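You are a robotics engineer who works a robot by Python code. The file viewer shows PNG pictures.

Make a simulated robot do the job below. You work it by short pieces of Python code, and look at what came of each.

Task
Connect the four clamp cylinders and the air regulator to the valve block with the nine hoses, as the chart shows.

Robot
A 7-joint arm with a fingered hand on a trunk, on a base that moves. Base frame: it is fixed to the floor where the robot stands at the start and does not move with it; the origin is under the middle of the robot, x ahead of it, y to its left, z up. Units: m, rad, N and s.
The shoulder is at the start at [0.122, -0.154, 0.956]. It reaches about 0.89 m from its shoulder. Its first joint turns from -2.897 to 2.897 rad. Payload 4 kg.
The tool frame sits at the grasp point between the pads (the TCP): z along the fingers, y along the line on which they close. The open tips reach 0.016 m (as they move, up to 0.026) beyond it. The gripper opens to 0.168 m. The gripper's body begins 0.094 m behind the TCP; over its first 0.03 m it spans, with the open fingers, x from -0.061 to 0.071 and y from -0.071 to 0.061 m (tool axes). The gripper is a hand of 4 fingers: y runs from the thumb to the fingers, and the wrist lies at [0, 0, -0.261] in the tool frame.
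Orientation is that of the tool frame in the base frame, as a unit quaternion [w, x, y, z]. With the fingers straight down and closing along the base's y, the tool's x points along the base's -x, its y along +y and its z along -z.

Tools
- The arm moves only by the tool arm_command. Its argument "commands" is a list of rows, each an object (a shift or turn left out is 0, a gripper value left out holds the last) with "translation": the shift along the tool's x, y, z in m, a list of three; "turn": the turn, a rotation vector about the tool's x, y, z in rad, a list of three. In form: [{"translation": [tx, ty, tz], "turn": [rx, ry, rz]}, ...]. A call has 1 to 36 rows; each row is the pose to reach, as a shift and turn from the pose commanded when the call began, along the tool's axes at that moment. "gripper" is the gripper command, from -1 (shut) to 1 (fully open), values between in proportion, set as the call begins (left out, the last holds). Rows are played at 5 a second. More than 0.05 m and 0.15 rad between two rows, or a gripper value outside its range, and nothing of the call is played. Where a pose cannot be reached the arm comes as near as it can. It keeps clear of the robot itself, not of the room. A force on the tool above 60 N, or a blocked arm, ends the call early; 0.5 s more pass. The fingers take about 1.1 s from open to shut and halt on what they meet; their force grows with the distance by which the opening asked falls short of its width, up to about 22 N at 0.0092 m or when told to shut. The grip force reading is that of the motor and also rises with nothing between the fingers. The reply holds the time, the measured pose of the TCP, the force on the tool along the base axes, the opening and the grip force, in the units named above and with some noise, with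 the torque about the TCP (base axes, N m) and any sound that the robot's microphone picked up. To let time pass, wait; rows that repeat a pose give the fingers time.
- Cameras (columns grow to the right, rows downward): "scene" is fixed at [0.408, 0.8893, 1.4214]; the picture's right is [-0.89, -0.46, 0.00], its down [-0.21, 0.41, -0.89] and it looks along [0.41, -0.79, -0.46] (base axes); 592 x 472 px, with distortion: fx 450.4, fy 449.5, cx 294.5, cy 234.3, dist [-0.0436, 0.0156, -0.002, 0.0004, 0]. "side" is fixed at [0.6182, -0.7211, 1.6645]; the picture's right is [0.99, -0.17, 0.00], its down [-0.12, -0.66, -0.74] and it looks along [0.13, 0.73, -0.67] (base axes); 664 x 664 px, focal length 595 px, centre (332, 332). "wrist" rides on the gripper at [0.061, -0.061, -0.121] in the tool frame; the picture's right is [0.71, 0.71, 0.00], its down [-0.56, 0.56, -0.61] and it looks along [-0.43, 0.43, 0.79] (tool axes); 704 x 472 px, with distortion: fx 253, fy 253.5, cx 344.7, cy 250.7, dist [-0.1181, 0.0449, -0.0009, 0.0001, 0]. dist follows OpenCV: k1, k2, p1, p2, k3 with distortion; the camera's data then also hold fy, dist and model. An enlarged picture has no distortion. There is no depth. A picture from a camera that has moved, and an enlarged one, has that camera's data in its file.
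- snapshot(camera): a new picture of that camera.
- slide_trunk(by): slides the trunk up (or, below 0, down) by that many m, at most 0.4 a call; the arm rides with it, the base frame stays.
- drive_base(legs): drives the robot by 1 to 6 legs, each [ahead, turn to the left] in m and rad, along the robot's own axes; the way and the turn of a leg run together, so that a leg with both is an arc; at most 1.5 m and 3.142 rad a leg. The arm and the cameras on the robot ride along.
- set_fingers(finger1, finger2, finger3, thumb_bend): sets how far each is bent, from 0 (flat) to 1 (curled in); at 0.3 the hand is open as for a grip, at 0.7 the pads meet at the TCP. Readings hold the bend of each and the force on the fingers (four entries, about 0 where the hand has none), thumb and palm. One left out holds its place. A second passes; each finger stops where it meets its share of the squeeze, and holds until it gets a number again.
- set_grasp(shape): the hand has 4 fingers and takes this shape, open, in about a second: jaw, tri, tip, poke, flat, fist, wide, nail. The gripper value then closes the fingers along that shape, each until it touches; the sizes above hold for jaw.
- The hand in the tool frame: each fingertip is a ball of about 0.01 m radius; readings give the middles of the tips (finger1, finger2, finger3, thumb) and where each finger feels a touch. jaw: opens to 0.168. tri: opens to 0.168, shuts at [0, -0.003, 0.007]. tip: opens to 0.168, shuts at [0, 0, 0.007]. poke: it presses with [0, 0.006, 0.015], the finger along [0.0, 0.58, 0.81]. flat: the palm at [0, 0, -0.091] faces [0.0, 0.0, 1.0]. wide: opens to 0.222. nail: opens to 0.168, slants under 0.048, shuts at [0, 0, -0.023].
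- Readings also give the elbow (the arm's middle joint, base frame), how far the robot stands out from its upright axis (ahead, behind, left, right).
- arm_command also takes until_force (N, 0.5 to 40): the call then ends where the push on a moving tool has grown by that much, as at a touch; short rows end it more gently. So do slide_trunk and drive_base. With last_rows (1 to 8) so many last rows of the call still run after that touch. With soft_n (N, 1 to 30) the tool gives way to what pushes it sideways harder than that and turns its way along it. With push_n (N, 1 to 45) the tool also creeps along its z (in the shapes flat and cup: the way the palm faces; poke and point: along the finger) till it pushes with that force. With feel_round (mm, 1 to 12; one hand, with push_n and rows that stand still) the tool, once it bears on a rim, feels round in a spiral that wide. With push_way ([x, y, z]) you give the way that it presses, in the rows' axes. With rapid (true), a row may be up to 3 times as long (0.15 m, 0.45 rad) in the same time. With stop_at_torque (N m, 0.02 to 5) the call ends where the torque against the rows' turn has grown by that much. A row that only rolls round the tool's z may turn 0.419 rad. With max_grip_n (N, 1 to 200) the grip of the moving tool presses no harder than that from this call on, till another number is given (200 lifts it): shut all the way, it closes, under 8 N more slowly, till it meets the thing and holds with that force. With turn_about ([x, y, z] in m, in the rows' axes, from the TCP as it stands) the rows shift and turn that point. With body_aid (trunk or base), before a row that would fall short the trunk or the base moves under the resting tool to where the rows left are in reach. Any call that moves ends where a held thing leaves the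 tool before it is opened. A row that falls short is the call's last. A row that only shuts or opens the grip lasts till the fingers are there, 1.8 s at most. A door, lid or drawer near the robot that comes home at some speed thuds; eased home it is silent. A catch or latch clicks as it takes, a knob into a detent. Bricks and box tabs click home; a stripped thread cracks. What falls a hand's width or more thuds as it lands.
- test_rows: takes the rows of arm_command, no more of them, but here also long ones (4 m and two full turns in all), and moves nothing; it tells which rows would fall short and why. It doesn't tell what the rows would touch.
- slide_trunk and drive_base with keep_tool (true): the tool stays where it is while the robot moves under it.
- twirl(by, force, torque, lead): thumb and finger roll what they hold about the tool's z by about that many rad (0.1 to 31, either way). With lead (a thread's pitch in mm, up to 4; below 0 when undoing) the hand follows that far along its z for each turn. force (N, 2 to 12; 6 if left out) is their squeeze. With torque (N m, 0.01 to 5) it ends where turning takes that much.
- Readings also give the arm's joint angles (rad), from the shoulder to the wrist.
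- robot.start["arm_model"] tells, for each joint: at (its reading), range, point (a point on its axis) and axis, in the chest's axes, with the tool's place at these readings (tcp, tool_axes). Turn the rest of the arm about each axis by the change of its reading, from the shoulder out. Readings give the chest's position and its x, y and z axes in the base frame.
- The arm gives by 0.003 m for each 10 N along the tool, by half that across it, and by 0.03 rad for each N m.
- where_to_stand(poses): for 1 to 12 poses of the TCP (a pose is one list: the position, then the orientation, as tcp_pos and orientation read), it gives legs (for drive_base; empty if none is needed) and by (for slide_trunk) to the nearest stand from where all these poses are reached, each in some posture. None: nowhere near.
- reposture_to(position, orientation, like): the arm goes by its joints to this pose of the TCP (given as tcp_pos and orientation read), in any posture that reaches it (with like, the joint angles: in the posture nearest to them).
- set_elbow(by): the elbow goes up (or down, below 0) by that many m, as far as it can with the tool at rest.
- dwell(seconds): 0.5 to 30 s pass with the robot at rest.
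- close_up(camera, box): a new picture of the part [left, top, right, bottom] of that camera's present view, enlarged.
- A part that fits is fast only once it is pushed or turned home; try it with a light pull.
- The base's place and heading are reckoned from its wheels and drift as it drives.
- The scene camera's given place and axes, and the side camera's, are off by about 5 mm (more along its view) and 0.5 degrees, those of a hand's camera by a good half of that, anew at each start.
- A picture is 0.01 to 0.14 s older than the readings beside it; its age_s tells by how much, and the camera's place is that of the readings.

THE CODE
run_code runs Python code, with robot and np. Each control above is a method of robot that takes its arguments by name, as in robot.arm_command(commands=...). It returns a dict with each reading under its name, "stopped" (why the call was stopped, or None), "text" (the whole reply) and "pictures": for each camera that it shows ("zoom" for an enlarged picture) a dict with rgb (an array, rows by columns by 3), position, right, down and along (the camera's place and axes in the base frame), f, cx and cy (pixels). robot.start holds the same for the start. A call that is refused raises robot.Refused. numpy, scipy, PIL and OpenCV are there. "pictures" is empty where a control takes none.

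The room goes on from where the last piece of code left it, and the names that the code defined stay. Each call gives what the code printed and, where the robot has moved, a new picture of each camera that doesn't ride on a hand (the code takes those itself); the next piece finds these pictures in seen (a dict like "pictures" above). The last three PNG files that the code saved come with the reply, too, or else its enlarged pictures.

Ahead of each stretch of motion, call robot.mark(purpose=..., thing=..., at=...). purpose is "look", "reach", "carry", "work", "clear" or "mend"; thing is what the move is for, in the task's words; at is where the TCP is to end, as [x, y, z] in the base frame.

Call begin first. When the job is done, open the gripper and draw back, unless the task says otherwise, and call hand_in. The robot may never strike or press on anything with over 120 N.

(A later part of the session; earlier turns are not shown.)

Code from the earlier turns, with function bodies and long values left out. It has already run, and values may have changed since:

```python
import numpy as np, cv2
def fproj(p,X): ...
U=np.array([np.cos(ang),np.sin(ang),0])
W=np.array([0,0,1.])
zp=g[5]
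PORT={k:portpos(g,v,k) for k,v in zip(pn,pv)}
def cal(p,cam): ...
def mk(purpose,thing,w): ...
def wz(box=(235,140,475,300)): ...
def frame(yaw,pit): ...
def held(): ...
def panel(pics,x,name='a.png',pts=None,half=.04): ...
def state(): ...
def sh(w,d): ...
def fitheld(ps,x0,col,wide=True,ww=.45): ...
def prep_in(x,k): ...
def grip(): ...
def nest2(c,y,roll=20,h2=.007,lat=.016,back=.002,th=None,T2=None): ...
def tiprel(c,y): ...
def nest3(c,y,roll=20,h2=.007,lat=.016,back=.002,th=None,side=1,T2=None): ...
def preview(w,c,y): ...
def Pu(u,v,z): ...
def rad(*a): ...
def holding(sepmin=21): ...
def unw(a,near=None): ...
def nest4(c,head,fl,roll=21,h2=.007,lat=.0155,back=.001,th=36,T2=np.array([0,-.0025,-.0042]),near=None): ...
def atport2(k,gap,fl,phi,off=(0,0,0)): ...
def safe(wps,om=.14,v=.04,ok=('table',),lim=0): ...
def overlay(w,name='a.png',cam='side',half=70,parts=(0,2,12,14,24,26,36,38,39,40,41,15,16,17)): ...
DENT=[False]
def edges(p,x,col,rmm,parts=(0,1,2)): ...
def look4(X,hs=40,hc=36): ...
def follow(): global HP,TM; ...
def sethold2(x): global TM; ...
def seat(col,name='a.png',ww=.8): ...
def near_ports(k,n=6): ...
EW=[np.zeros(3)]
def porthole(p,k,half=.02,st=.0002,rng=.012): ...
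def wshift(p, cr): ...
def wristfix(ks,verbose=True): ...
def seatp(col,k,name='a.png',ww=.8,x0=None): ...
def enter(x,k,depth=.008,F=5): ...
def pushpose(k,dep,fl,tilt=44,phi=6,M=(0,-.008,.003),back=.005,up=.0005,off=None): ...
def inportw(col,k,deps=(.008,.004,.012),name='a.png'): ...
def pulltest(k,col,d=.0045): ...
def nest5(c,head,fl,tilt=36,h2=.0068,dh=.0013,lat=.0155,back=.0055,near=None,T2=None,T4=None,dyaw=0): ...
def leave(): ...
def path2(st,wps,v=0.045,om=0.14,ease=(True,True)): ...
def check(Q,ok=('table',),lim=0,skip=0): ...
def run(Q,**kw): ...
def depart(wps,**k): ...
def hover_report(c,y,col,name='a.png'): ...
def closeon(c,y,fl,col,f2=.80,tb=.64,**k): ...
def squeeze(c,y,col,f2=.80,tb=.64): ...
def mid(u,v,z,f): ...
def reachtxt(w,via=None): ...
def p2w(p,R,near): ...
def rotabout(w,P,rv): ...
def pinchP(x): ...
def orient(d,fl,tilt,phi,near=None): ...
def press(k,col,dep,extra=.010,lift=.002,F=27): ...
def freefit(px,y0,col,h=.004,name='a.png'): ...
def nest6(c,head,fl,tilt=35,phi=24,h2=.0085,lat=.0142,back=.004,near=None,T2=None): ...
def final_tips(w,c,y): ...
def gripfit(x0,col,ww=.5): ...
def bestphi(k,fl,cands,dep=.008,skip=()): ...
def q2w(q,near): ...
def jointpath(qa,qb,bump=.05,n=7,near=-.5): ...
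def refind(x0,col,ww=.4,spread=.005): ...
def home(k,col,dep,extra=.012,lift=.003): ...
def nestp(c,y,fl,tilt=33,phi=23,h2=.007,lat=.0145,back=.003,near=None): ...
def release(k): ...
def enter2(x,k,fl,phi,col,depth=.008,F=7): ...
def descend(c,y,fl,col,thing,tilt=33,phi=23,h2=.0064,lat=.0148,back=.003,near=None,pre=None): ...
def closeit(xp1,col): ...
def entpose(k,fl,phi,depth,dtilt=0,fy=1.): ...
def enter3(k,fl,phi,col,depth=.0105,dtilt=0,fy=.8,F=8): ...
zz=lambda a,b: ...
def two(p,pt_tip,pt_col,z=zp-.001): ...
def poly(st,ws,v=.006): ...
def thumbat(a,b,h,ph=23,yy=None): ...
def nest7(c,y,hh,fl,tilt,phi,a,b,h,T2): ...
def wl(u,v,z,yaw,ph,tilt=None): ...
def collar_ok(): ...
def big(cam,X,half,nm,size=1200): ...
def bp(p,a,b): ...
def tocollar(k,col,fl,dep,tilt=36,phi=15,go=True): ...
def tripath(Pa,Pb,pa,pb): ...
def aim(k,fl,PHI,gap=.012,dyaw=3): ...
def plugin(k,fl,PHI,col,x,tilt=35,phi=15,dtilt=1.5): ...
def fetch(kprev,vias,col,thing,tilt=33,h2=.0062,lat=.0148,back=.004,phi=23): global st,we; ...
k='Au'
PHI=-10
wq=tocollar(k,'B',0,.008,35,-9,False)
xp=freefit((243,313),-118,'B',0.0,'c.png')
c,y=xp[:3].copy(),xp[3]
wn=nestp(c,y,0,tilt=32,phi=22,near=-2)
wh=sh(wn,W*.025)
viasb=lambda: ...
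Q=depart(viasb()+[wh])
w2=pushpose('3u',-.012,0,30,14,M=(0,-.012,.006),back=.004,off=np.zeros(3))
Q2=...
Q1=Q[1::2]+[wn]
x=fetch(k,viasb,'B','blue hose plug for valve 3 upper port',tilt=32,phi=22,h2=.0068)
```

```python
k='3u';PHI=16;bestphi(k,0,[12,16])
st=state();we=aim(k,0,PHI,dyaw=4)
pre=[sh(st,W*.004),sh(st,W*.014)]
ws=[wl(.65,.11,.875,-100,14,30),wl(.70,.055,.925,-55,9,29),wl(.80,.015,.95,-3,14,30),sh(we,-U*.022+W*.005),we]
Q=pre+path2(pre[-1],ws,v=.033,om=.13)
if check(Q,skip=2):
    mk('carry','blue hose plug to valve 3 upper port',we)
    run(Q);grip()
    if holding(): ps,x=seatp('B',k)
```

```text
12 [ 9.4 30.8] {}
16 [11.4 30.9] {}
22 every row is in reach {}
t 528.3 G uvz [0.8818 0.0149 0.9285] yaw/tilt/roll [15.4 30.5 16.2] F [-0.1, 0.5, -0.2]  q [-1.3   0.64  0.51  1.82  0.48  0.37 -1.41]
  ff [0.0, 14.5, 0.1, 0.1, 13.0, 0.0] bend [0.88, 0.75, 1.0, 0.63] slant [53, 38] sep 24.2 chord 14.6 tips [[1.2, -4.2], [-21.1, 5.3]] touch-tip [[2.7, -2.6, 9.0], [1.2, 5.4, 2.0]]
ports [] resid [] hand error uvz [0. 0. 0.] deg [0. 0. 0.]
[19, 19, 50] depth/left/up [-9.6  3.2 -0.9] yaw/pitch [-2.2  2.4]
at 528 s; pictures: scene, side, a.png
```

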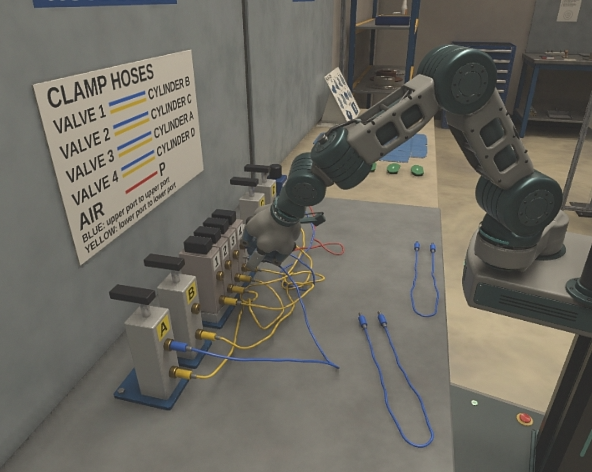

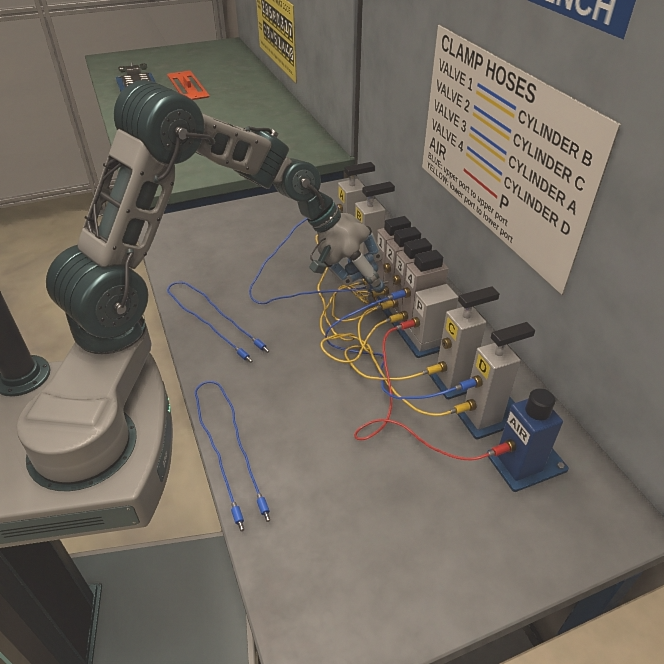

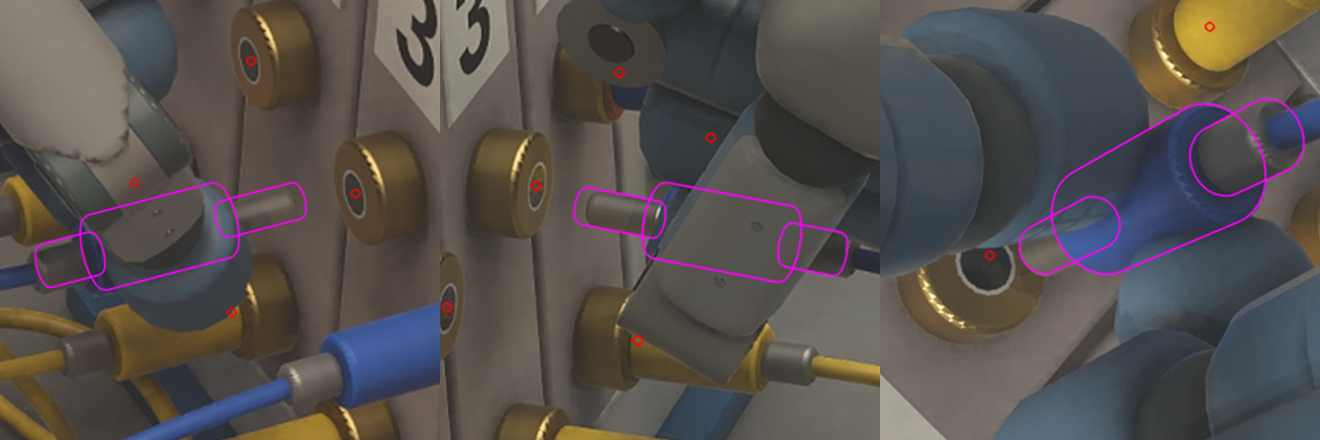

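```python
def seatm(col,k,cr,name='a.png',ww=.8):
    e=cr[3:];EW[0]=e;x0=held();x0[:3]+=e
    ps=look4(x0[:3]+frame(x0[3],x0[4])[:,0]*.012);ps[2]=wshift(ps[2],cr)
    for p in ps:p['_sph']=(p['_sph'][0]+e,p['_sph'][1])
    DENT[0]=True;x,n=fitheld(ps,x0,col,ww=ww);DENT[0]=False
    print(n,*prep_in(x,k));panel(ps,x,name);return ps,x
pw=cal(robot.snapshot(camera='wrist')['pictures']['wrist'],'wrist');u_,v_=fproj(pw,PORT[k]);p=wz((u_-60,v_-40,u_+60,v_+40));print(porthole(p,k))
ps,x=seatm('B',k,np.r_[0,0,0,-U*.0005-W*.0015])
```

```text
(array([0.0005, 0.0015]), np.float64(0.5897298054111609), array([[[ 65.7045,  67.7045,  67.5364],
        [ 63.725 ,  65.5675,  66.2353],
        [ 61.1174,  63.1414,  63.6998],
        ...,
        [ 66.6766,  85.5143, 100.5156],
        [ 66.246 ,  84.8269, 100.1945],
        [ 66.5122,  85.    ,  99.6235]],

       [[ 62.2887,  64.3537,  63.2887],
        [ 60.8812,  62.8622,  61.8812],
        [ 58.8115,  61.5553,  60.5553],
        ...,
        [ 66.1635,  85.1527,  99.1725],
        [ 66.2699,  84.2704,  99.2699],
        [ 67.    ,  85.3734, 100.    ]],

       [[ 60.2665,  62.3579,  61.2665],
        [ 58.4001,  60.4001,  59.4001],
        [ 59.0597,  61.2073,  60.1477],
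        ...,
        [ 66.8619,  85.9749,  99.8619],
        [ 66.1711,  85.0415,  99.1711],
        [ 66.7085,  85.653 ,  99.7085]],

       ...,

       [[ 38.0127,  40.0707,  43.6314],
        [ 37.1408,  39.2816,  43.2778],
        [ 37.9262,  40.7632,  45.7632],
        ...,
        [ 80.0296,  98.2101, 113.0296],
        [ 79.0173,  97.6815, 112.0326],
        [ 79.9436,  98.4955, 113.    ]],

       [[ 36.4419,  38.8416,  41.4419],
        [ 37.3358,  40.3358,  43.3358],
        [ 37.0797,  40.6783,  44.116 ],
        ...,
        [ 80.5656,  98.5656, 113.5656],
        [ 78.6773,  97.6357, 112.6357],
        [ 80.0515,  99.0515, 114.0317]],

       [[ 36.1629,  38.1629,  40.9374],
        [ 36.7768,  39.46  ,  41.9201],
        [ 37.4033,  40.4033,  43.4033],
        ...,
        [ 81.1783,  99.0562, 114.0562],
        [ 80.1361,  99.105 , 114.    ],
        [ 80.    ,  99.    , 113.0276]]], shape=(201, 201, 3)))
[25, 35, 54] depth/left/up [-11.6   2.9  -1.3] yaw/pitch [-2.   2.5]
at 528 s; pictures: a.png
```

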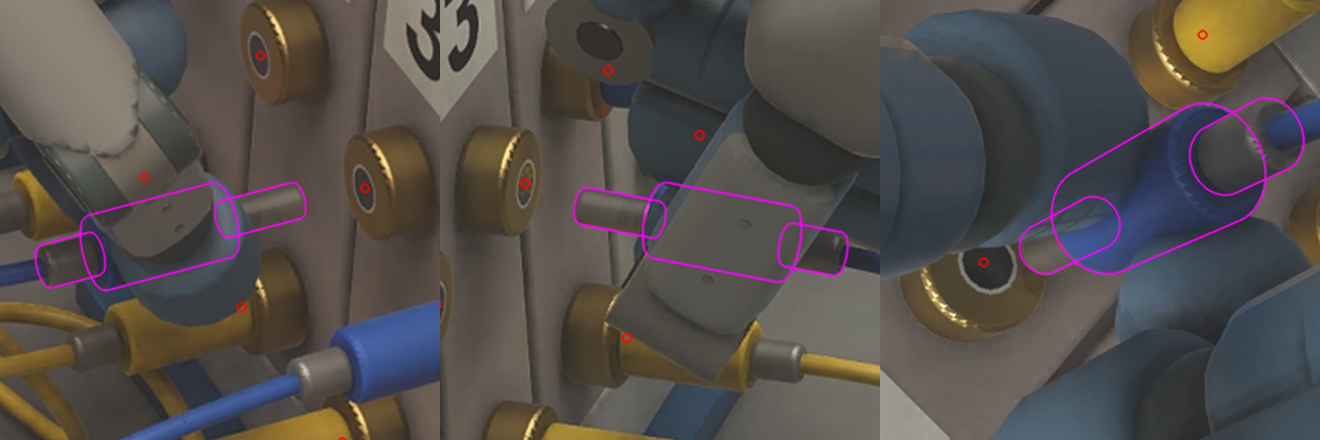

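```python
_wf=wristfix
def wristfix(ks,verbose=True):
    cr=_wf(ks,verbose)
    if np.linalg.norm(cr)<1e-9: cr=np.r_[0,0,0,-U*.0003-W*.0012]
    return cr
ok=plugin(k,0,PHI,'B',x,tilt=35,phi=16)
if ok:
    pS=cal(robot.snapshot(camera='side')['pictures']['side'],'side')
    xa=freefit((264,507),-78,'B',0.0,'b.png');xb=freefit((238,514),-78,'B',0.0,'c.png')
```

```text
7 every row is in reach {'plug 4u': (7.4, 5, 37), 'valves': (6.2, 6, 26), 'port 3u': (7.0, 6, 36)}
t 530.1 G uvz [0.902  0.0123 0.9314] yaw/tilt/roll [16.9 29.5 15.9] F [-6.0, -2.8, 0.4]  q [-1.24  0.62  0.54  1.74  0.46  0.41 -1.46]
  ff [0.1, 14.4, 0.0, 0.0, 13.8, 0.1] bend [0.88, 0.75, 1.0, 0.63] slant [53, 38] sep 24.2 chord 14.6 tips [[1.2, -4.2], [-21.1, 5.3]] touch-tip [[3.7, -2.9, 9.7], [0.3, 5.3, 1.7]]
[-6.5 -1.5  0.4]
ports [] resid [] hand error uvz [0. 0. 0.] deg [0. 0. 0.]
[29, 17, 45] depth/left/up [ 9.4  1.1 -0.2] yaw/pitch [-1.6  2.7]
end clearance {}
  ff [0.0, 2.8, 0.0, 0.0, 0.0, 0.1] bend [0.88, 0.73, 1.0, 0.61] slant [45, 33] sep 33.7 chord None tips [[3.0, 2.1], [-30.4, 6.8]] touch-tip [[0.5, -6.8, 2.8], None]
ports [] resid [] hand error uvz [0. 0. 0.] deg [0. 0. 0.]
[31, 13, 88] depth/left/up [ 9.5  1.1 -0.7] yaw/pitch [2.3 1.5]
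5 every row is in reach {'plug 4u': (4.3, 0, 37)}
t 533.0 G uvz [0.8851 0.0125 0.9252] yaw/tilt/roll [14.5 35.2 15.8] F [-0.8, 0.9, 0.4]  q [-1.32  0.66  0.51  1.88  0.49  0.23 -1.34]
[-0.6  1.   0.4] pose error [-1.4 -2.8 -0.6] [[-19.5, 12.7, -1.1], [-19.9, -20.4, 1.1]]
  ff [0.0, 14.7, 0.0, 0.1, 17.2, 0.1] bend [0.88, 0.75, 1.0, 0.67] slant [49, 34] sep 20.1 chord 12.2 tips [[-1.3, -1.2], [-18.6, 9.1]] touch-tip [[-0.2, -4.3, 3.6], [-5.1, 3.3, -0.8]]
[-1.8 -0.9 -0. ]
ports [] resid [] hand error uvz [0. 0. 0.] deg [0. 0. 0.]
[13, 19, 23] depth/left/up [ 8.6 -1.5 -0.9] yaw/pitch [-0.7  0.6]
[[-23.0, 8.7, 0.9], [-19.6, -10.7, -3.6]]
t 535.6 G uvz [0.8921 0.0116 0.9252] yaw/tilt/roll [14.1 34.4 16. ] F [-21.4, -9.3, -3.0]  q [-1.29  0.64  0.54  1.83  0.5   0.28 -1.35]
  >> ['heard: snap']
  ff [0.0, 17.1, 0.1, 0.1, 28.2, 0.1] bend [0.88, 0.76, 1.0, 0.66] slant [50, 35] sep 22.8 chord 12.6 tips [[-0.7, -1.9], [-21.2, 8.1]] touch-tip [[-0.3, -6.3, 4.0], [-4.2, 4.2, 0.4]]
[-22.9  -4.7  -3. ]
ports [] resid [] hand error uvz [0. 0. 0.] deg [0. 0. 0.]
[19, 16, 27] depth/left/up [14.5  2.6  1.6] yaw/pitch [6.2 2.1]
[[-20.1, 10.1, -0.5], [-16.8, -12.2, -3.6]]
pull [ 3.5 -2.6 -0.1] [0.1, 13.9, 0.0, 0.0, 16.4, 0.0] None
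ports [] resid [] hand error uvz [0. 0. 0.] deg [0. 0. 0.]
[22, 14, 20] depth/left/up [14.5  1.9 -1.8] yaw/pitch [ 4.2 -4. ]
DONE 3u 14
[ 0.5351 -0.3233  0.8256] [-77.7   0.2] [129, 51] over bench -1.1
[ 0.4933 -0.3236  0.8255] [-77.6   0.2] [138, 49] over bench -1.2
at 537 s; pictures: scene, side, a.png, b.png, c.png
```

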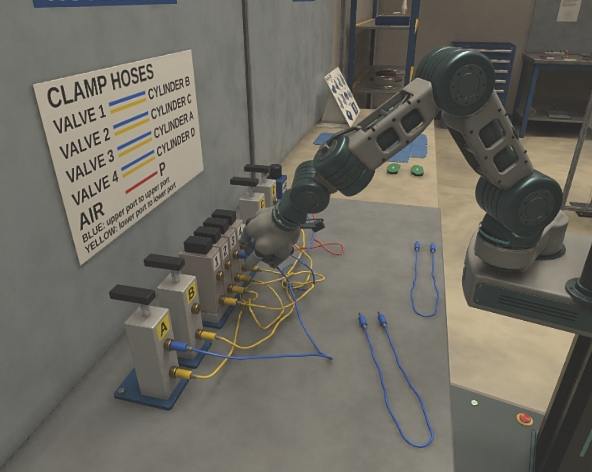

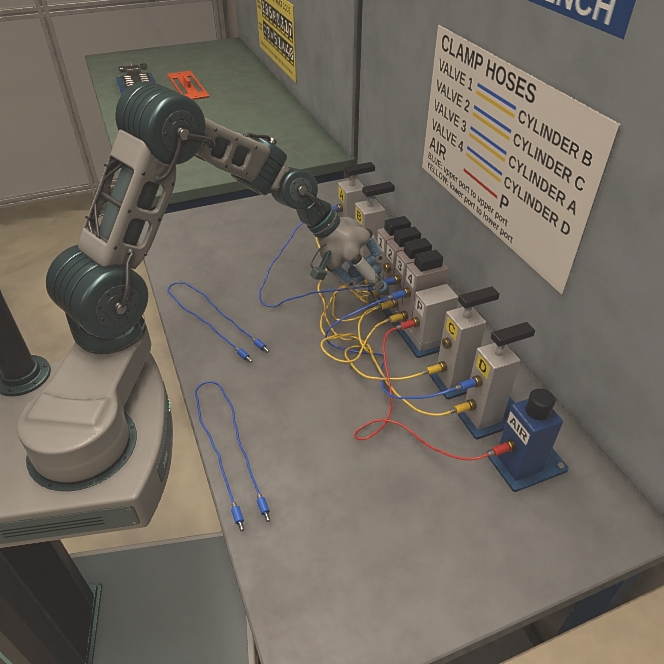

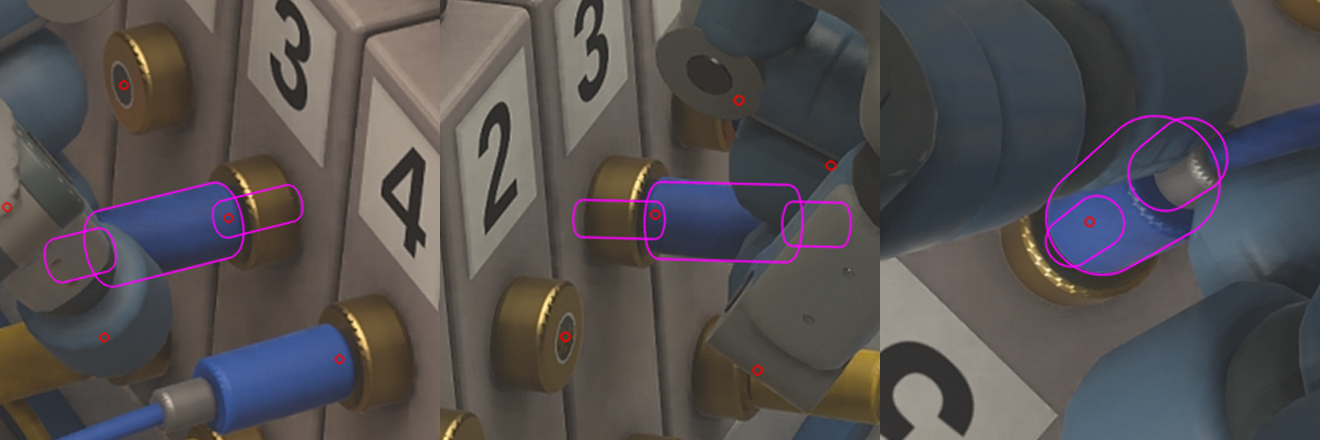

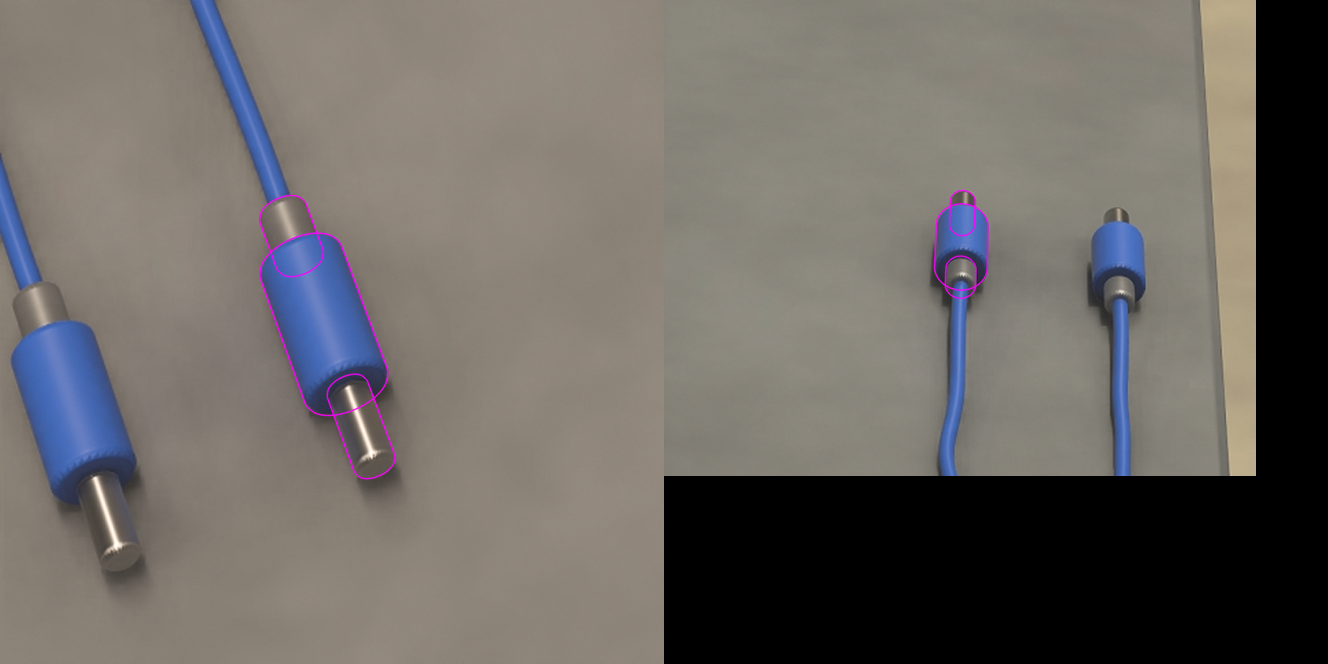

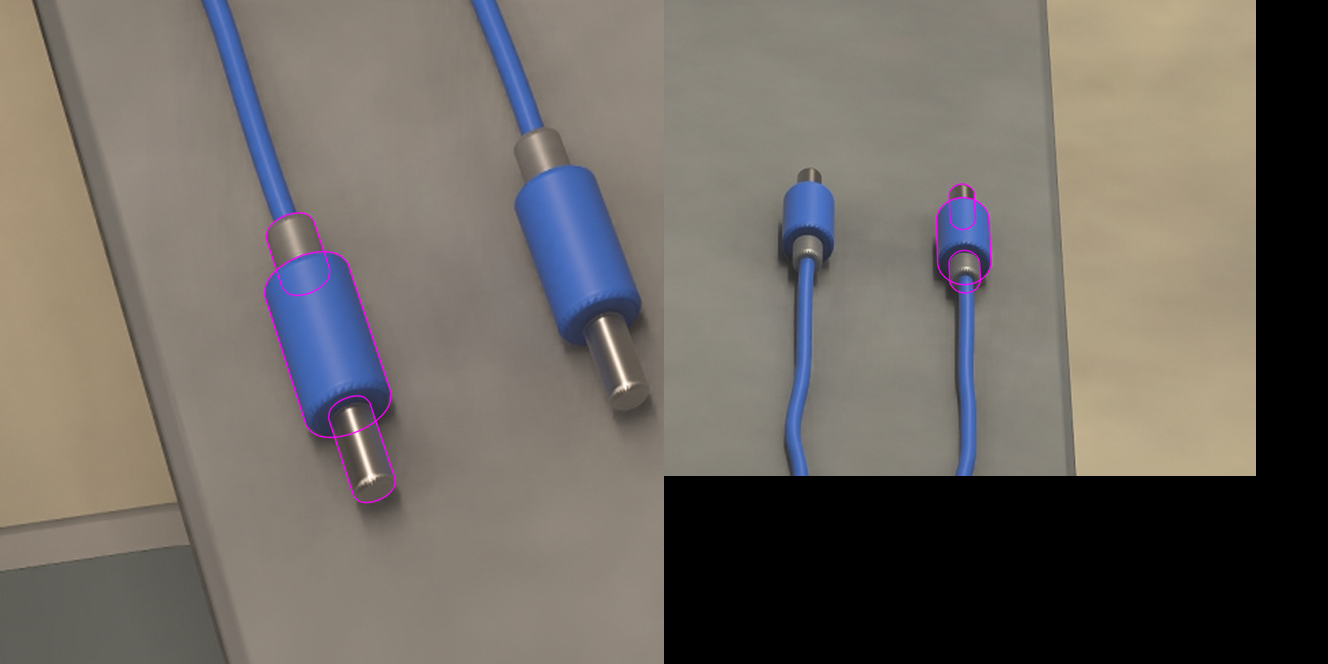

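```python
xp=freefit((260,344),-58,'B',0.0,'c.png')
c,y=xp[:3].copy(),xp[3];c[2]=zp
wn=nestp(c,y,0,near=-1);wh=sh(wn,W*.025)
x=fetch(k,lambda:[mid(.76,.02,.975,.35),mid(.66,.03,.91,.95)],'B','blue hose plug for valve 2 upper port',h2=.0064)
```

```text
[0.6386 0.0338 0.8256] [-58.1   0.1] [100, 80] over bench -1.2
  ff [0.1, 0.0, 0.1, 0.0, 0.1, 0.1] bend [0.88, 0.74, 1.0, 0.56] slant [45, 30] sep 39.9 chord None tips [[1.7, 2.1], [-38.0, 6.5]] touch-tip [None, None]
15 every row is in reach {}
t 541.4 G uvz [0.6538 0.0354 0.8499] yaw/tilt/roll [-51.5  33.2  23.3] F [0.6, 0.7, -0.5]  q [-1.6   0.66  0.93  1.53  0.94  1.08 -0.38]
  ff [0.1, 0.0, 0.1, 0.0, 0.0, 0.0] bend [0.88, 0.78, 1.0, 0.59] slant [55, 31] sep 31.8 chord None tips [[-5.3, -6.3], [-34.1, 7.1]] touch-tip [None, None]
plug moved [ 0.0391 -0.0145 -1.2015] -0.1 [70, 20, 8] tips [[-4.8, 14.5, 35.2], [-0.2, -17.0, 34.6]]
6 every row is in reach {'table': (0.0, 4, 12)}
t 544.4 G uvz [0.6536 0.0334 0.8202] yaw/tilt/roll [-52.   33.2  23.2] F [1.1, 0.0, 0.0]  q [-1.61  0.68  1.    1.51  0.87  1.04 -0.3 ]
[ 1.1 -0.2  0. ] [5.7 4.4] [[-2.6, 14.3, 5.7], [1.3, -18.1, 4.4]]
  ff [0.0, 0.0, 0.0, 0.1, 0.1, 0.0] bend [0.88, 0.78, 1.0, 0.59] slant [56, 31] sep 32.6 chord None tips [[-4.7, -6.9], [-34.1, 7.1]] touch-tip [None, None]
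[0.6385 0.0337 0.8258] [-58.4   1.1] [66, 5, 48]
[[-2.8, 14.4, 6.7], [1.3, -17.9, 5.4]]
  ff [0.0, 14.7, 0.1, 0.0, 20.1, 0.0] bend [0.88, 0.77, 1.0, 0.63] slant [55, 35] sep 25.4 chord 15.8 tips [[-2.5, -5.9], [-24.6, 6.7]] touch-tip [[1.3, -1.7, 8.7], [1.2, 5.3, 0.8]]
F [-2.4 -0.1  5.1] plug moved [ 3.2 -0.1  0.1] [1.1 0.6] [34, 4, 13] tips [[-2.5, 12.7, 7.2], [1.3, -12.4, 4.9]] tipz [6.3 4.1] [{'ax': (0.9), 'rad': (7.9), 'ang': 3}, {'ax': (1.5), 'rad': (8.0), 'ang': 13}]
HP [ 0.0029 -0.0116  0.0054] HDIR [-0.8393  0.1255  0.5289]
at 546 s; pictures: scene, side, c.png, b.png, a.png
```

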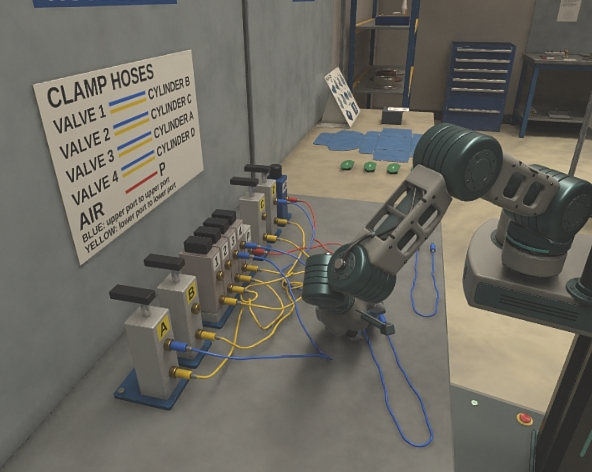

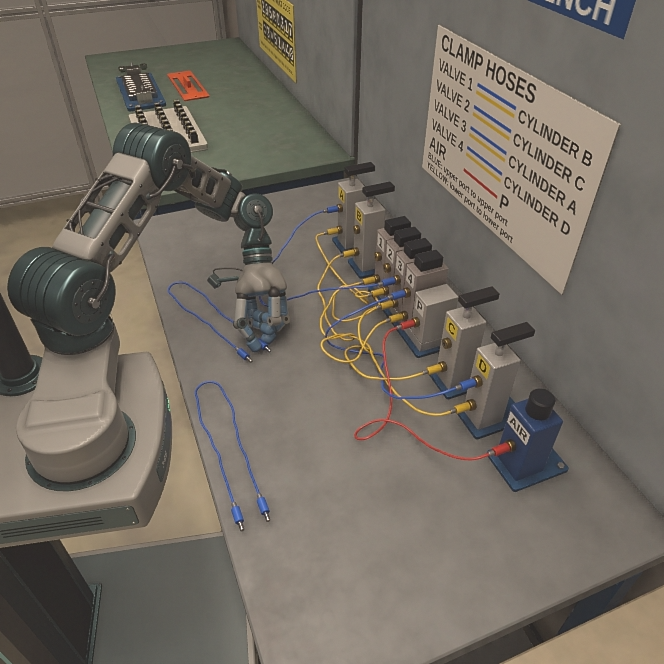

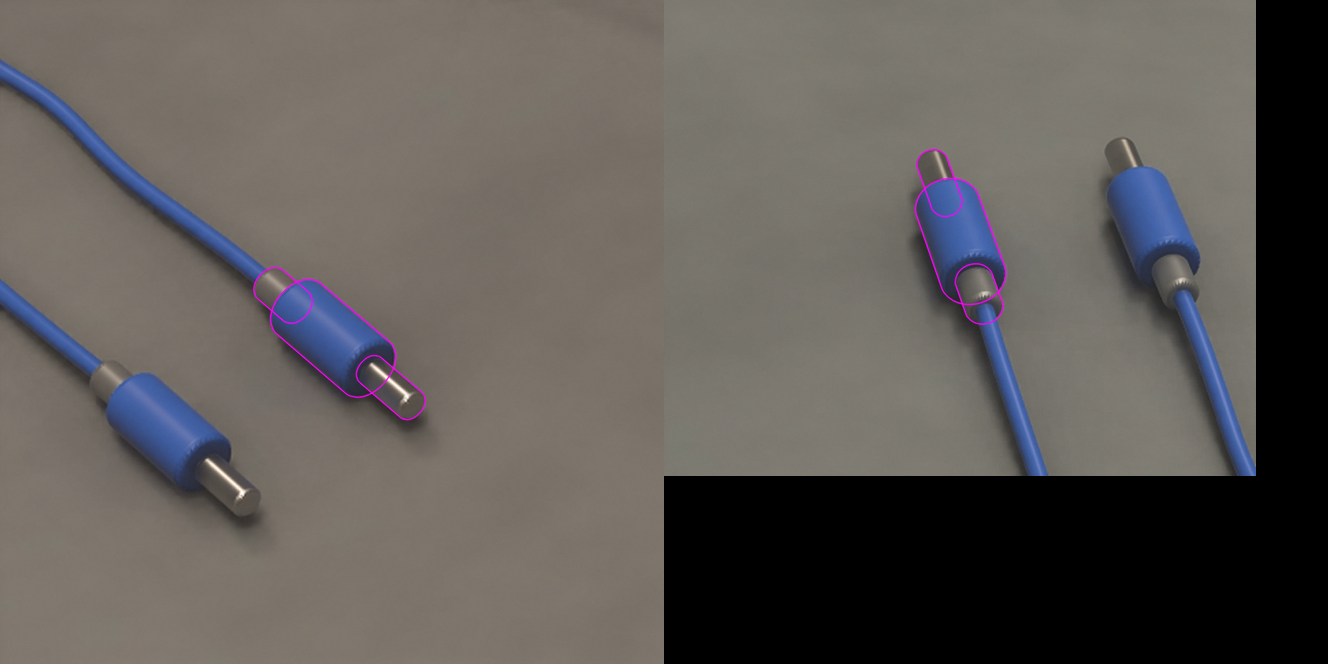

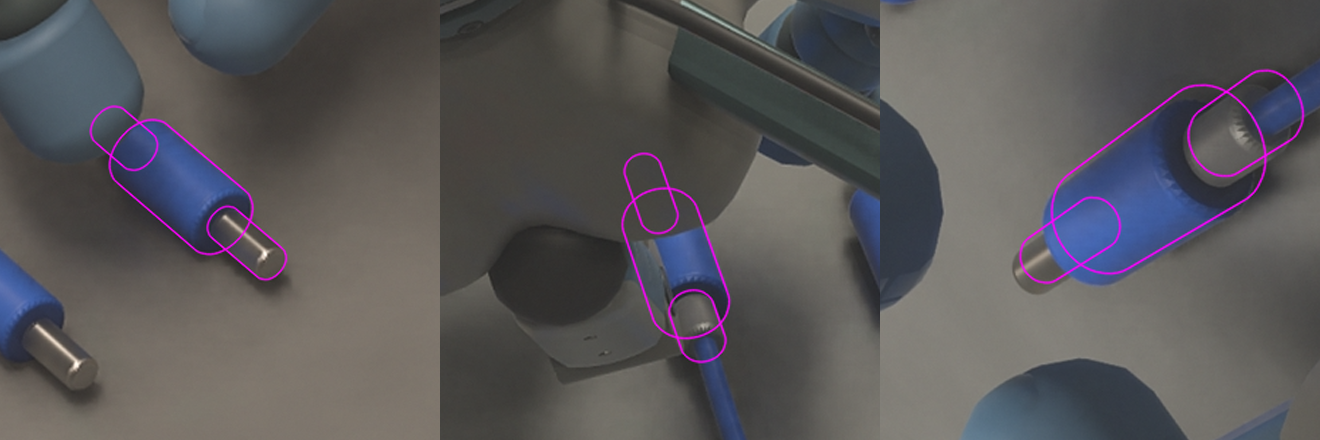

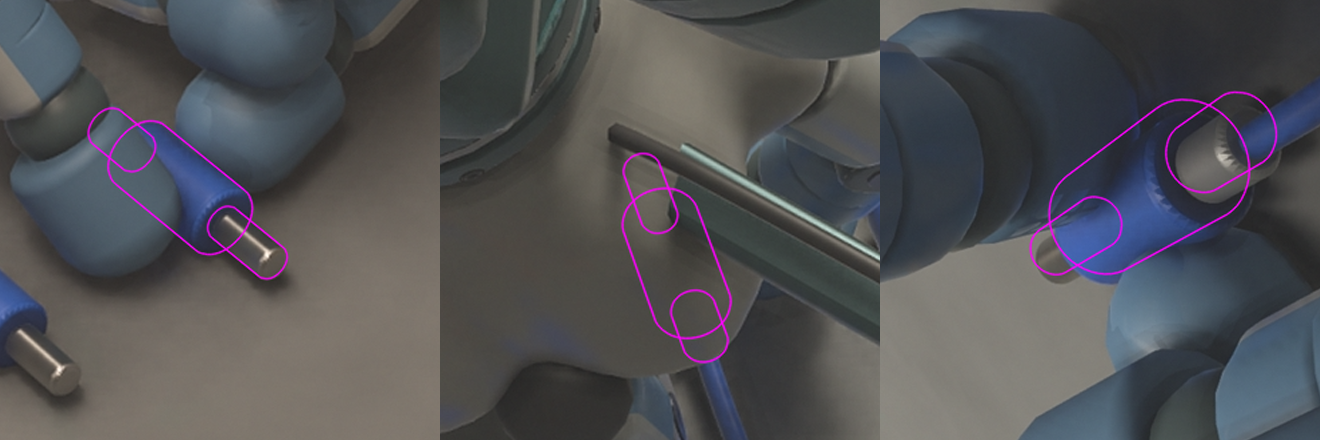

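```python
k='2u';PHI=16;bestphi(k,0,[12,16])
st=state();we=aim(k,0,PHI,dyaw=3)
pre=[sh(st,W*.004),sh(st,W*.014)]
ws=[wl(.66,.035,.89,-48,20),wl(.72,.045,.945,-15,16),wl(.81,.06,.955,8,16),sh(we,-U*.022+W*.005),we]
Q=pre+path2(pre[-1],ws,v=.033,om=.13)
def seatq(col,k):
    follow();return seatm(col,k,wristfix(near_ports(k,8)))
if check(Q,skip=2):
    mk('carry','blue hose plug to valve 2 upper port',we)
    run(Q);grip()
    if holding(): ps,x=seatq('B',k)
```

```text
12 [11.2 32.9] {'plug 3u': (5.6, 37)}
16 [13.4 32.9] {}
16 every row is in reach {}
t 549.3 G uvz [0.8841 0.0562 0.9256] yaw/tilt/roll [16.  32.7 16.1] F [0.3, 0.5, -1.1]  q [-1.4   0.68  0.59  1.72  0.52  0.36 -1.37]
  ff [0.0, 15.0, 0.0, 0.1, 14.0, 0.0] bend [0.88, 0.76, 1.0, 0.63] slant [54, 36] sep 24.9 chord 12.3 tips [[-0.5, -5.0], [-22.4, 6.8]] touch-tip [[1.3, -3.4, 8.5], [-0.1, 6.5, -1.0]]
ports ['2u'] resid [0.] hand error uvz [ 0.  -0.9 -0.3] deg [ 0.    0.   -0.01]
[24, 20, 53] depth/left/up [-10.2  -1.5  -3. ] yaw/pitch [-2.6  1.8]
at 549 s; pictures: scene, side, a.png
```

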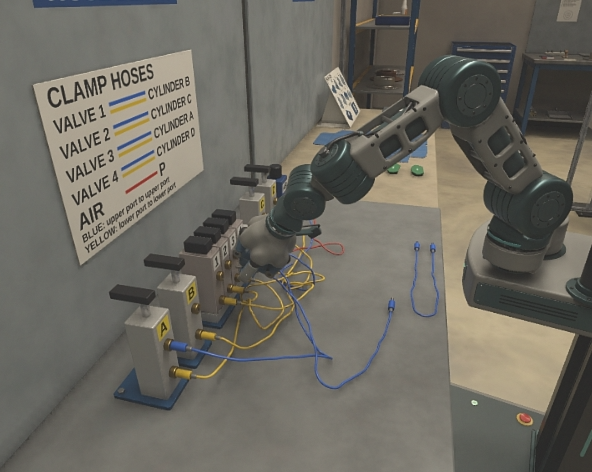

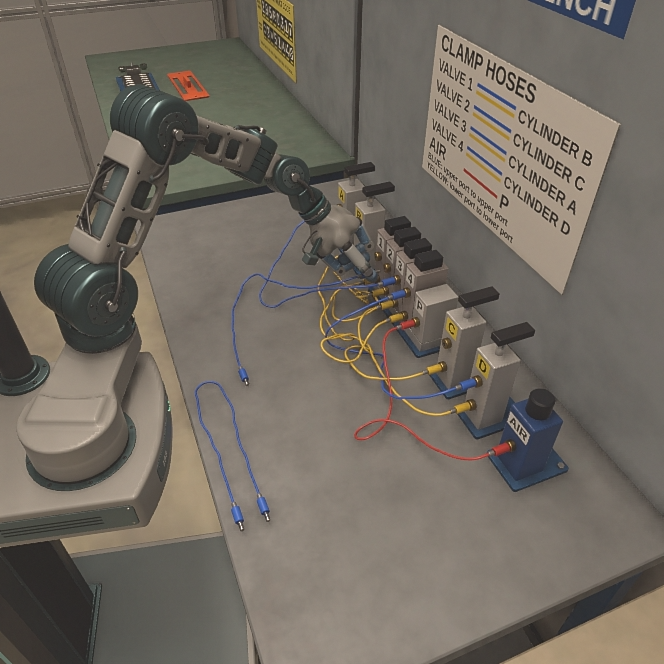

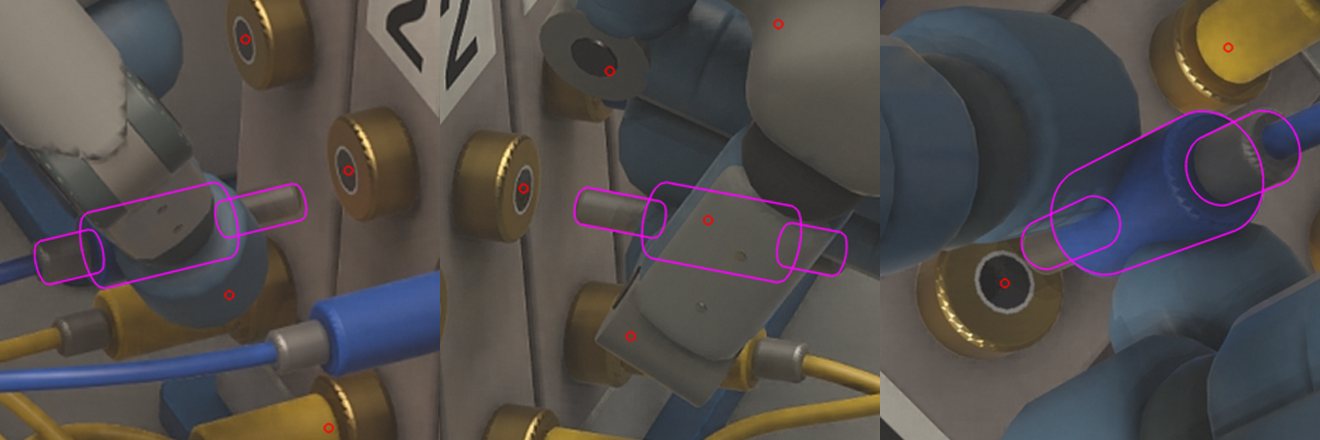

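```python
ok=plugin(k,0,PHI,'B',x,tilt=35,phi=16)
if ok:
    pS=cal(robot.snapshot(camera='side')['pictures']['side'],'side')
    xp=freefit((243,374),-82,'B',0.0,'c.png')
```

```text
7 every row is in reach {'plug 3u': (6.7, 5, 37), 'valves': (7.3, 6, 26), 'port 2u': (5.3, 6, 36)}
t 551.3 G uvz [0.9035 0.0568 0.9304] yaw/tilt/roll [18.3 32.3 16. ] F [-3.4, -1.1, -0.8]  q [-1.34  0.65  0.61  1.66  0.5   0.39 -1.43]
  ff [0.0, 14.6, 0.1, 0.0, 14.3, 0.0] bend [0.88, 0.76, 1.0, 0.63] slant [54, 36] sep 24.9 chord 12.5 tips [[-0.5, -5.0], [-22.4, 6.8]] touch-tip [[2.3, -4.0, 6.8], [0.3, 6.2, -0.9]]
[-3.6 -0.4 -0.8]
ports [] resid [] hand error uvz [0. 0. 0.] deg [0. 0. 0.]
[19, 7, 45] depth/left/up [ 8.2  0.6 -0.7] yaw/pitch [0.9 0. ]
end clearance {}
  ff [0.1, 2.1, 0.1, 0.0, 0.0, 0.0] bend [0.88, 0.74, 1.0, 0.6] slant [46, 33] sep 33.6 chord None tips [[2.3, 1.6], [-30.9, 7.0]] touch-tip [[1.5, -7.9, 2.2], None]
ports [] resid [] hand error uvz [0. 0. 0.] deg [0. 0. 0.]
[26, 4, 86] depth/left/up [ 7.4 -0.2 -0.5] yaw/pitch [ 3.6 -0.2]
5 every row is in reach {'plug 3u': (3.1, 0, 37)}
t 554.2 G uvz [0.8868 0.058  0.927 ] yaw/tilt/roll [15.  35.4 15.6] F [-0.2, 0.8, 0.6]  q [-1.4   0.67  0.6   1.74  0.54  0.31 -1.33]
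[-0.   0.8  0.6] pose error [ 1.9 -1.1  1.2] [[-16.5, 13.3, -0.2], [-16.1, -19.2, 2.9]]
  ff [0.0, 16.7, 0.0, 0.0, 16.4, 0.0] bend [0.88, 0.75, 1.0, 0.67] slant [49, 34] sep 22.3 chord 12.6 tips [[0.1, -0.7], [-20.0, 8.9]] touch-tip [[-4.1, -2.4, 9.7], [-2.3, 5.3, 1.8]]
[-2.2 -0.6  1.4]
ports [] resid [] hand error uvz [0. 0. 0.] deg [0. 0. 0.]
[22, 20, 30] depth/left/up [7.9 0.2 0.1] yaw/pitch [-1.   4.7]
[[-19.8, 10.6, 2.2], [-16.5, -11.2, -0.7]]
t 557.2 G uvz [0.8928 0.0568 0.9296] yaw/tilt/roll [14.7 34.3 16. ] F [-25.3, -5.4, 0.6]  q [-1.37  0.64  0.62  1.69  0.55  0.36 -1.35]
  >> ['heard: snap']
  ff [0.0, 28.3, 0.0, 0.0, 21.7, 0.1] bend [0.88, 0.75, 1.0, 0.66] slant [49, 35] sep 23.2 chord 12.6 tips [[-0.1, -0.8], [-21.7, 7.8]] touch-tip [[-4.0, -2.1, 8.3], [-2.0, 7.2, 1.5]]
[-25.9  -0.    0.6]
ports [] resid [] hand error uvz [0. 0. 0.] deg [0. 0. 0.]
[17, 15, 24] depth/left/up [14.7  3.1 -0.6] yaw/pitch [ 4.2 -0.4]
[[-18.7, 10.4, 4.0], [-16.4, -12.7, 2.1]]
pull [2.4 0.2 2. ] [0.0, 8.2, 0.1, 0.0, 9.1, 0.0] None
ports [] resid [] hand error uvz [0. 0. 0.] deg [0. 0. 0.]
[18, 19, 10] depth/left/up [14.3 -1.2 -3.2] yaw/pitch [-3.3 -4.6]
DONE 2u 15
[ 0.583  -0.0376  0.8256] [-80.    0.4] [94, 73] over bench -1.2
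at 559 s; pictures: scene, side, a.png, c.png
```

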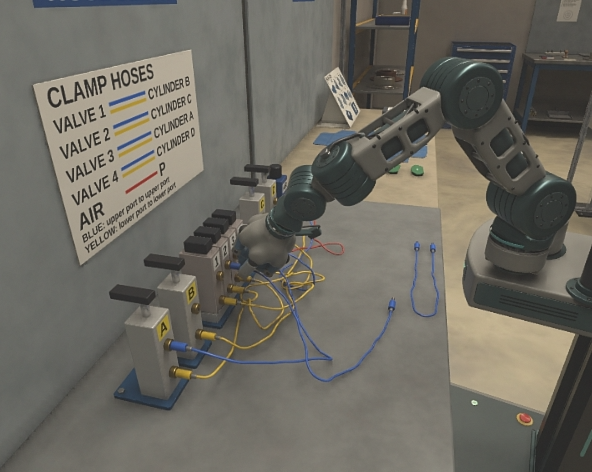

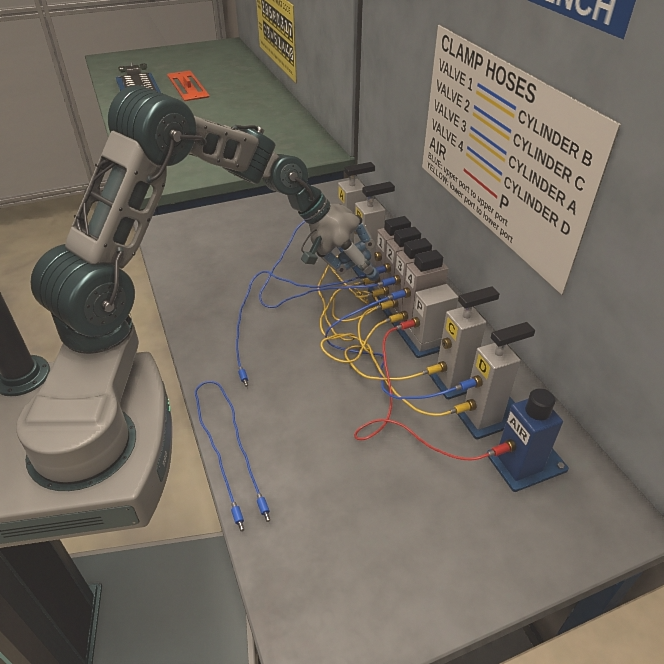

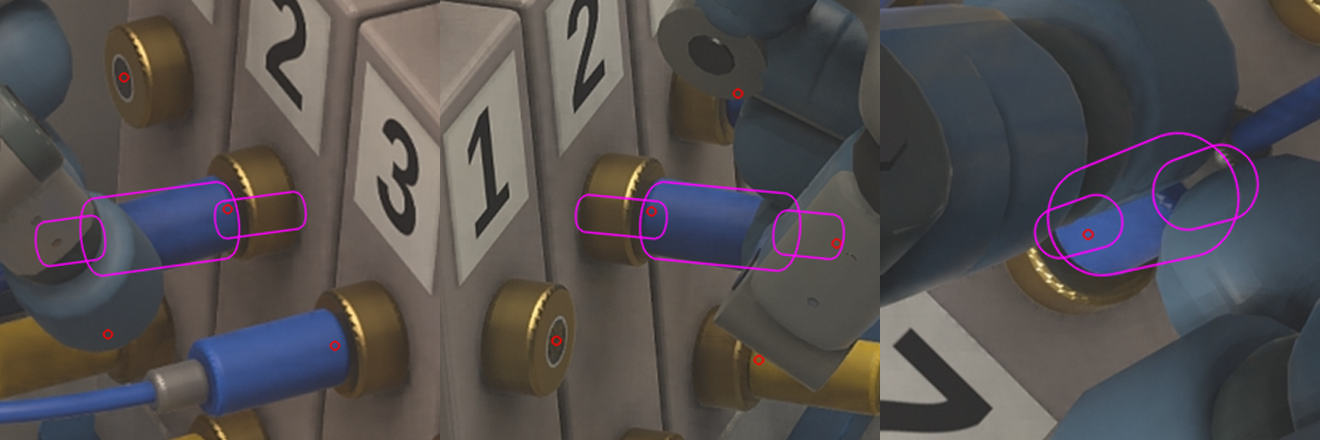

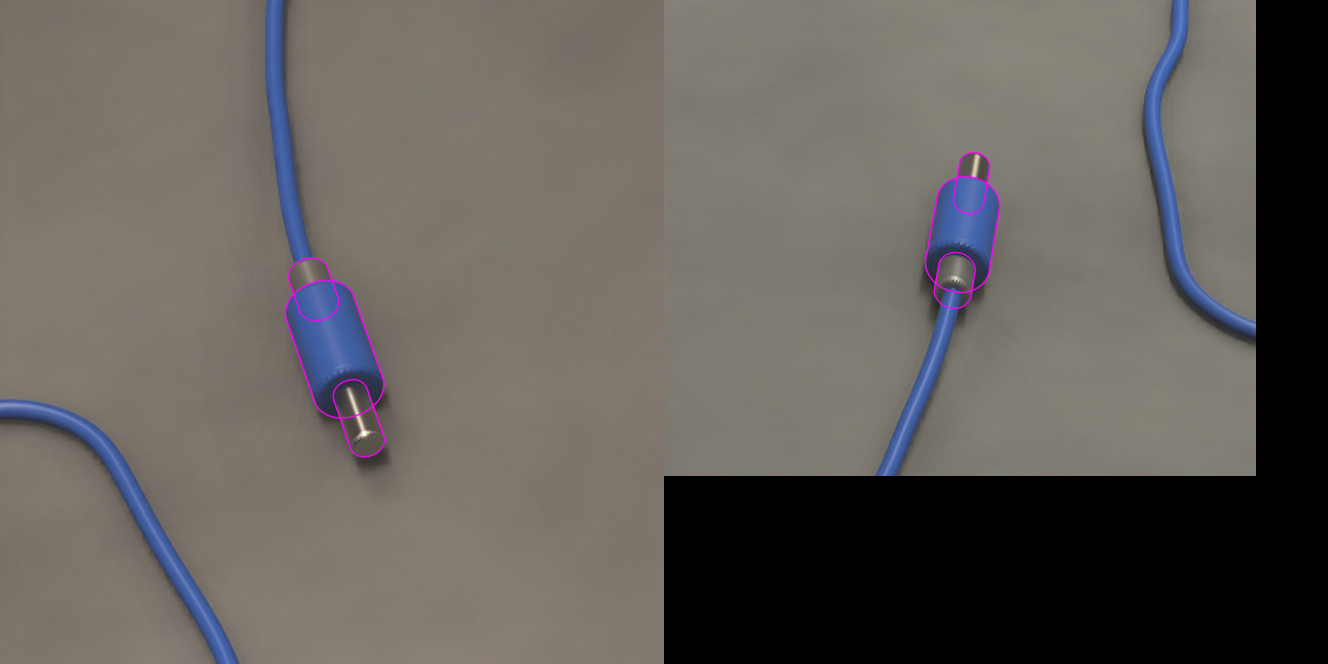

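```python
c,y=xp[:3].copy(),xp[3];c[2]=zp
wn=nestp(c,y,0,near=-1);wh=sh(wn,W*.025)
x=fetch(k,lambda:[mid(.75,.04,.985,.35),mid(.61,-.03,.915,.95)],'B','blue hose plug for cylinder C upper port',h2=.0064)
```

```text
ff [0.0, 0.6, 0.1, 0.0, 0.0, 0.1] bend [0.88, 0.74, 1.0, 0.56] slant [47, 29] sep 42.2 chord None tips [[1.7, 0.4], [-40.0, 6.6]] touch-tip [[1.2, -7.8, 4.0], None]
17 every row is in reach {}
t 563.8 G uvz [ 0.5979 -0.044   0.8472] yaw/tilt/roll [-73.9  33.1  22.9] F [0.6, 0.4, -0.7]  q [-1.81  1.14  0.88  1.64  0.83  1.11 -0.18]
  ff [0.0, 0.1, 0.0, 0.1, 0.1, 0.1] bend [0.88, 0.78, 1.0, 0.58] slant [54, 31] sep 32.4 chord None tips [[-4.5, -5.4], [-34.6, 6.7]] touch-tip [None, None]
plug moved [-0.1153 -0.1585 -0.9242] -0.2 [80, 30, 60] tips [[-1.7, 15.3, 31.3], [1.6, -17.0, 31.8]]
6 every row is in reach {'table': (-0.4, 4, 12)}
t 566.5 G uvz [ 0.5979 -0.0399  0.8235] yaw/tilt/roll [-73.6  33.   22.9] F [-0.6, -0.2, 0.1]  q [-1.82  1.15  0.94  1.61  0.77  1.08 -0.11]
[-0.6 -0.1  0.1] [9.9 8.2] [[-6.5, 15.1, 9.9], [-2.2, -17.4, 8.2]]
  ff [0.0, 0.1, 0.0, 0.0, 0.0, 0.1] bend [0.88, 0.78, 1.0, 0.58] slant [57, 31] sep 32.8 chord None tips [[-5.1, -7.7], [-34.6, 6.7]] touch-tip [None, None]
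lowered [ 0.1  0.5 -0.5] [6.5 4.8]
[ 0.583  -0.0377  0.8253] [-80.5   1.1] [77, 39, 67]
[[-6.5, 15.0, 8.0], [-1.9, -17.4, 6.2]]
  ff [0.0, 14.0, 0.1, 0.0, 20.2, 0.0] bend [0.88, 0.78, 1.0, 0.63] slant [57, 34] sep 26.4 chord 18.7 tips [[-4.3, -7.4], [-26.0, 7.6]] touch-tip [[2.2, -1.4, 8.7], [1.9, 3.7, 2.2]]
F [-2.6  0.7  7.2] plug moved [ 1.4 -0.5  0.1] [6.4 0.5] [36, 20, 25] tips [[-5.9, 13.3, 9.9], [-2.5, -12.6, 6.0]] tipz [8.6 4.6] [{'ax': (-3.6), 'rad': (8.9), 'ang': 17}, {'ax': (-2.1), 'rad': (10.3), 'ang': 11}]
HP [ 0.0011 -0.0119  0.0084] HDIR [-0.8415  0.2053  0.4998]
at 568 s; pictures: scene, side, b.png, a.png
```

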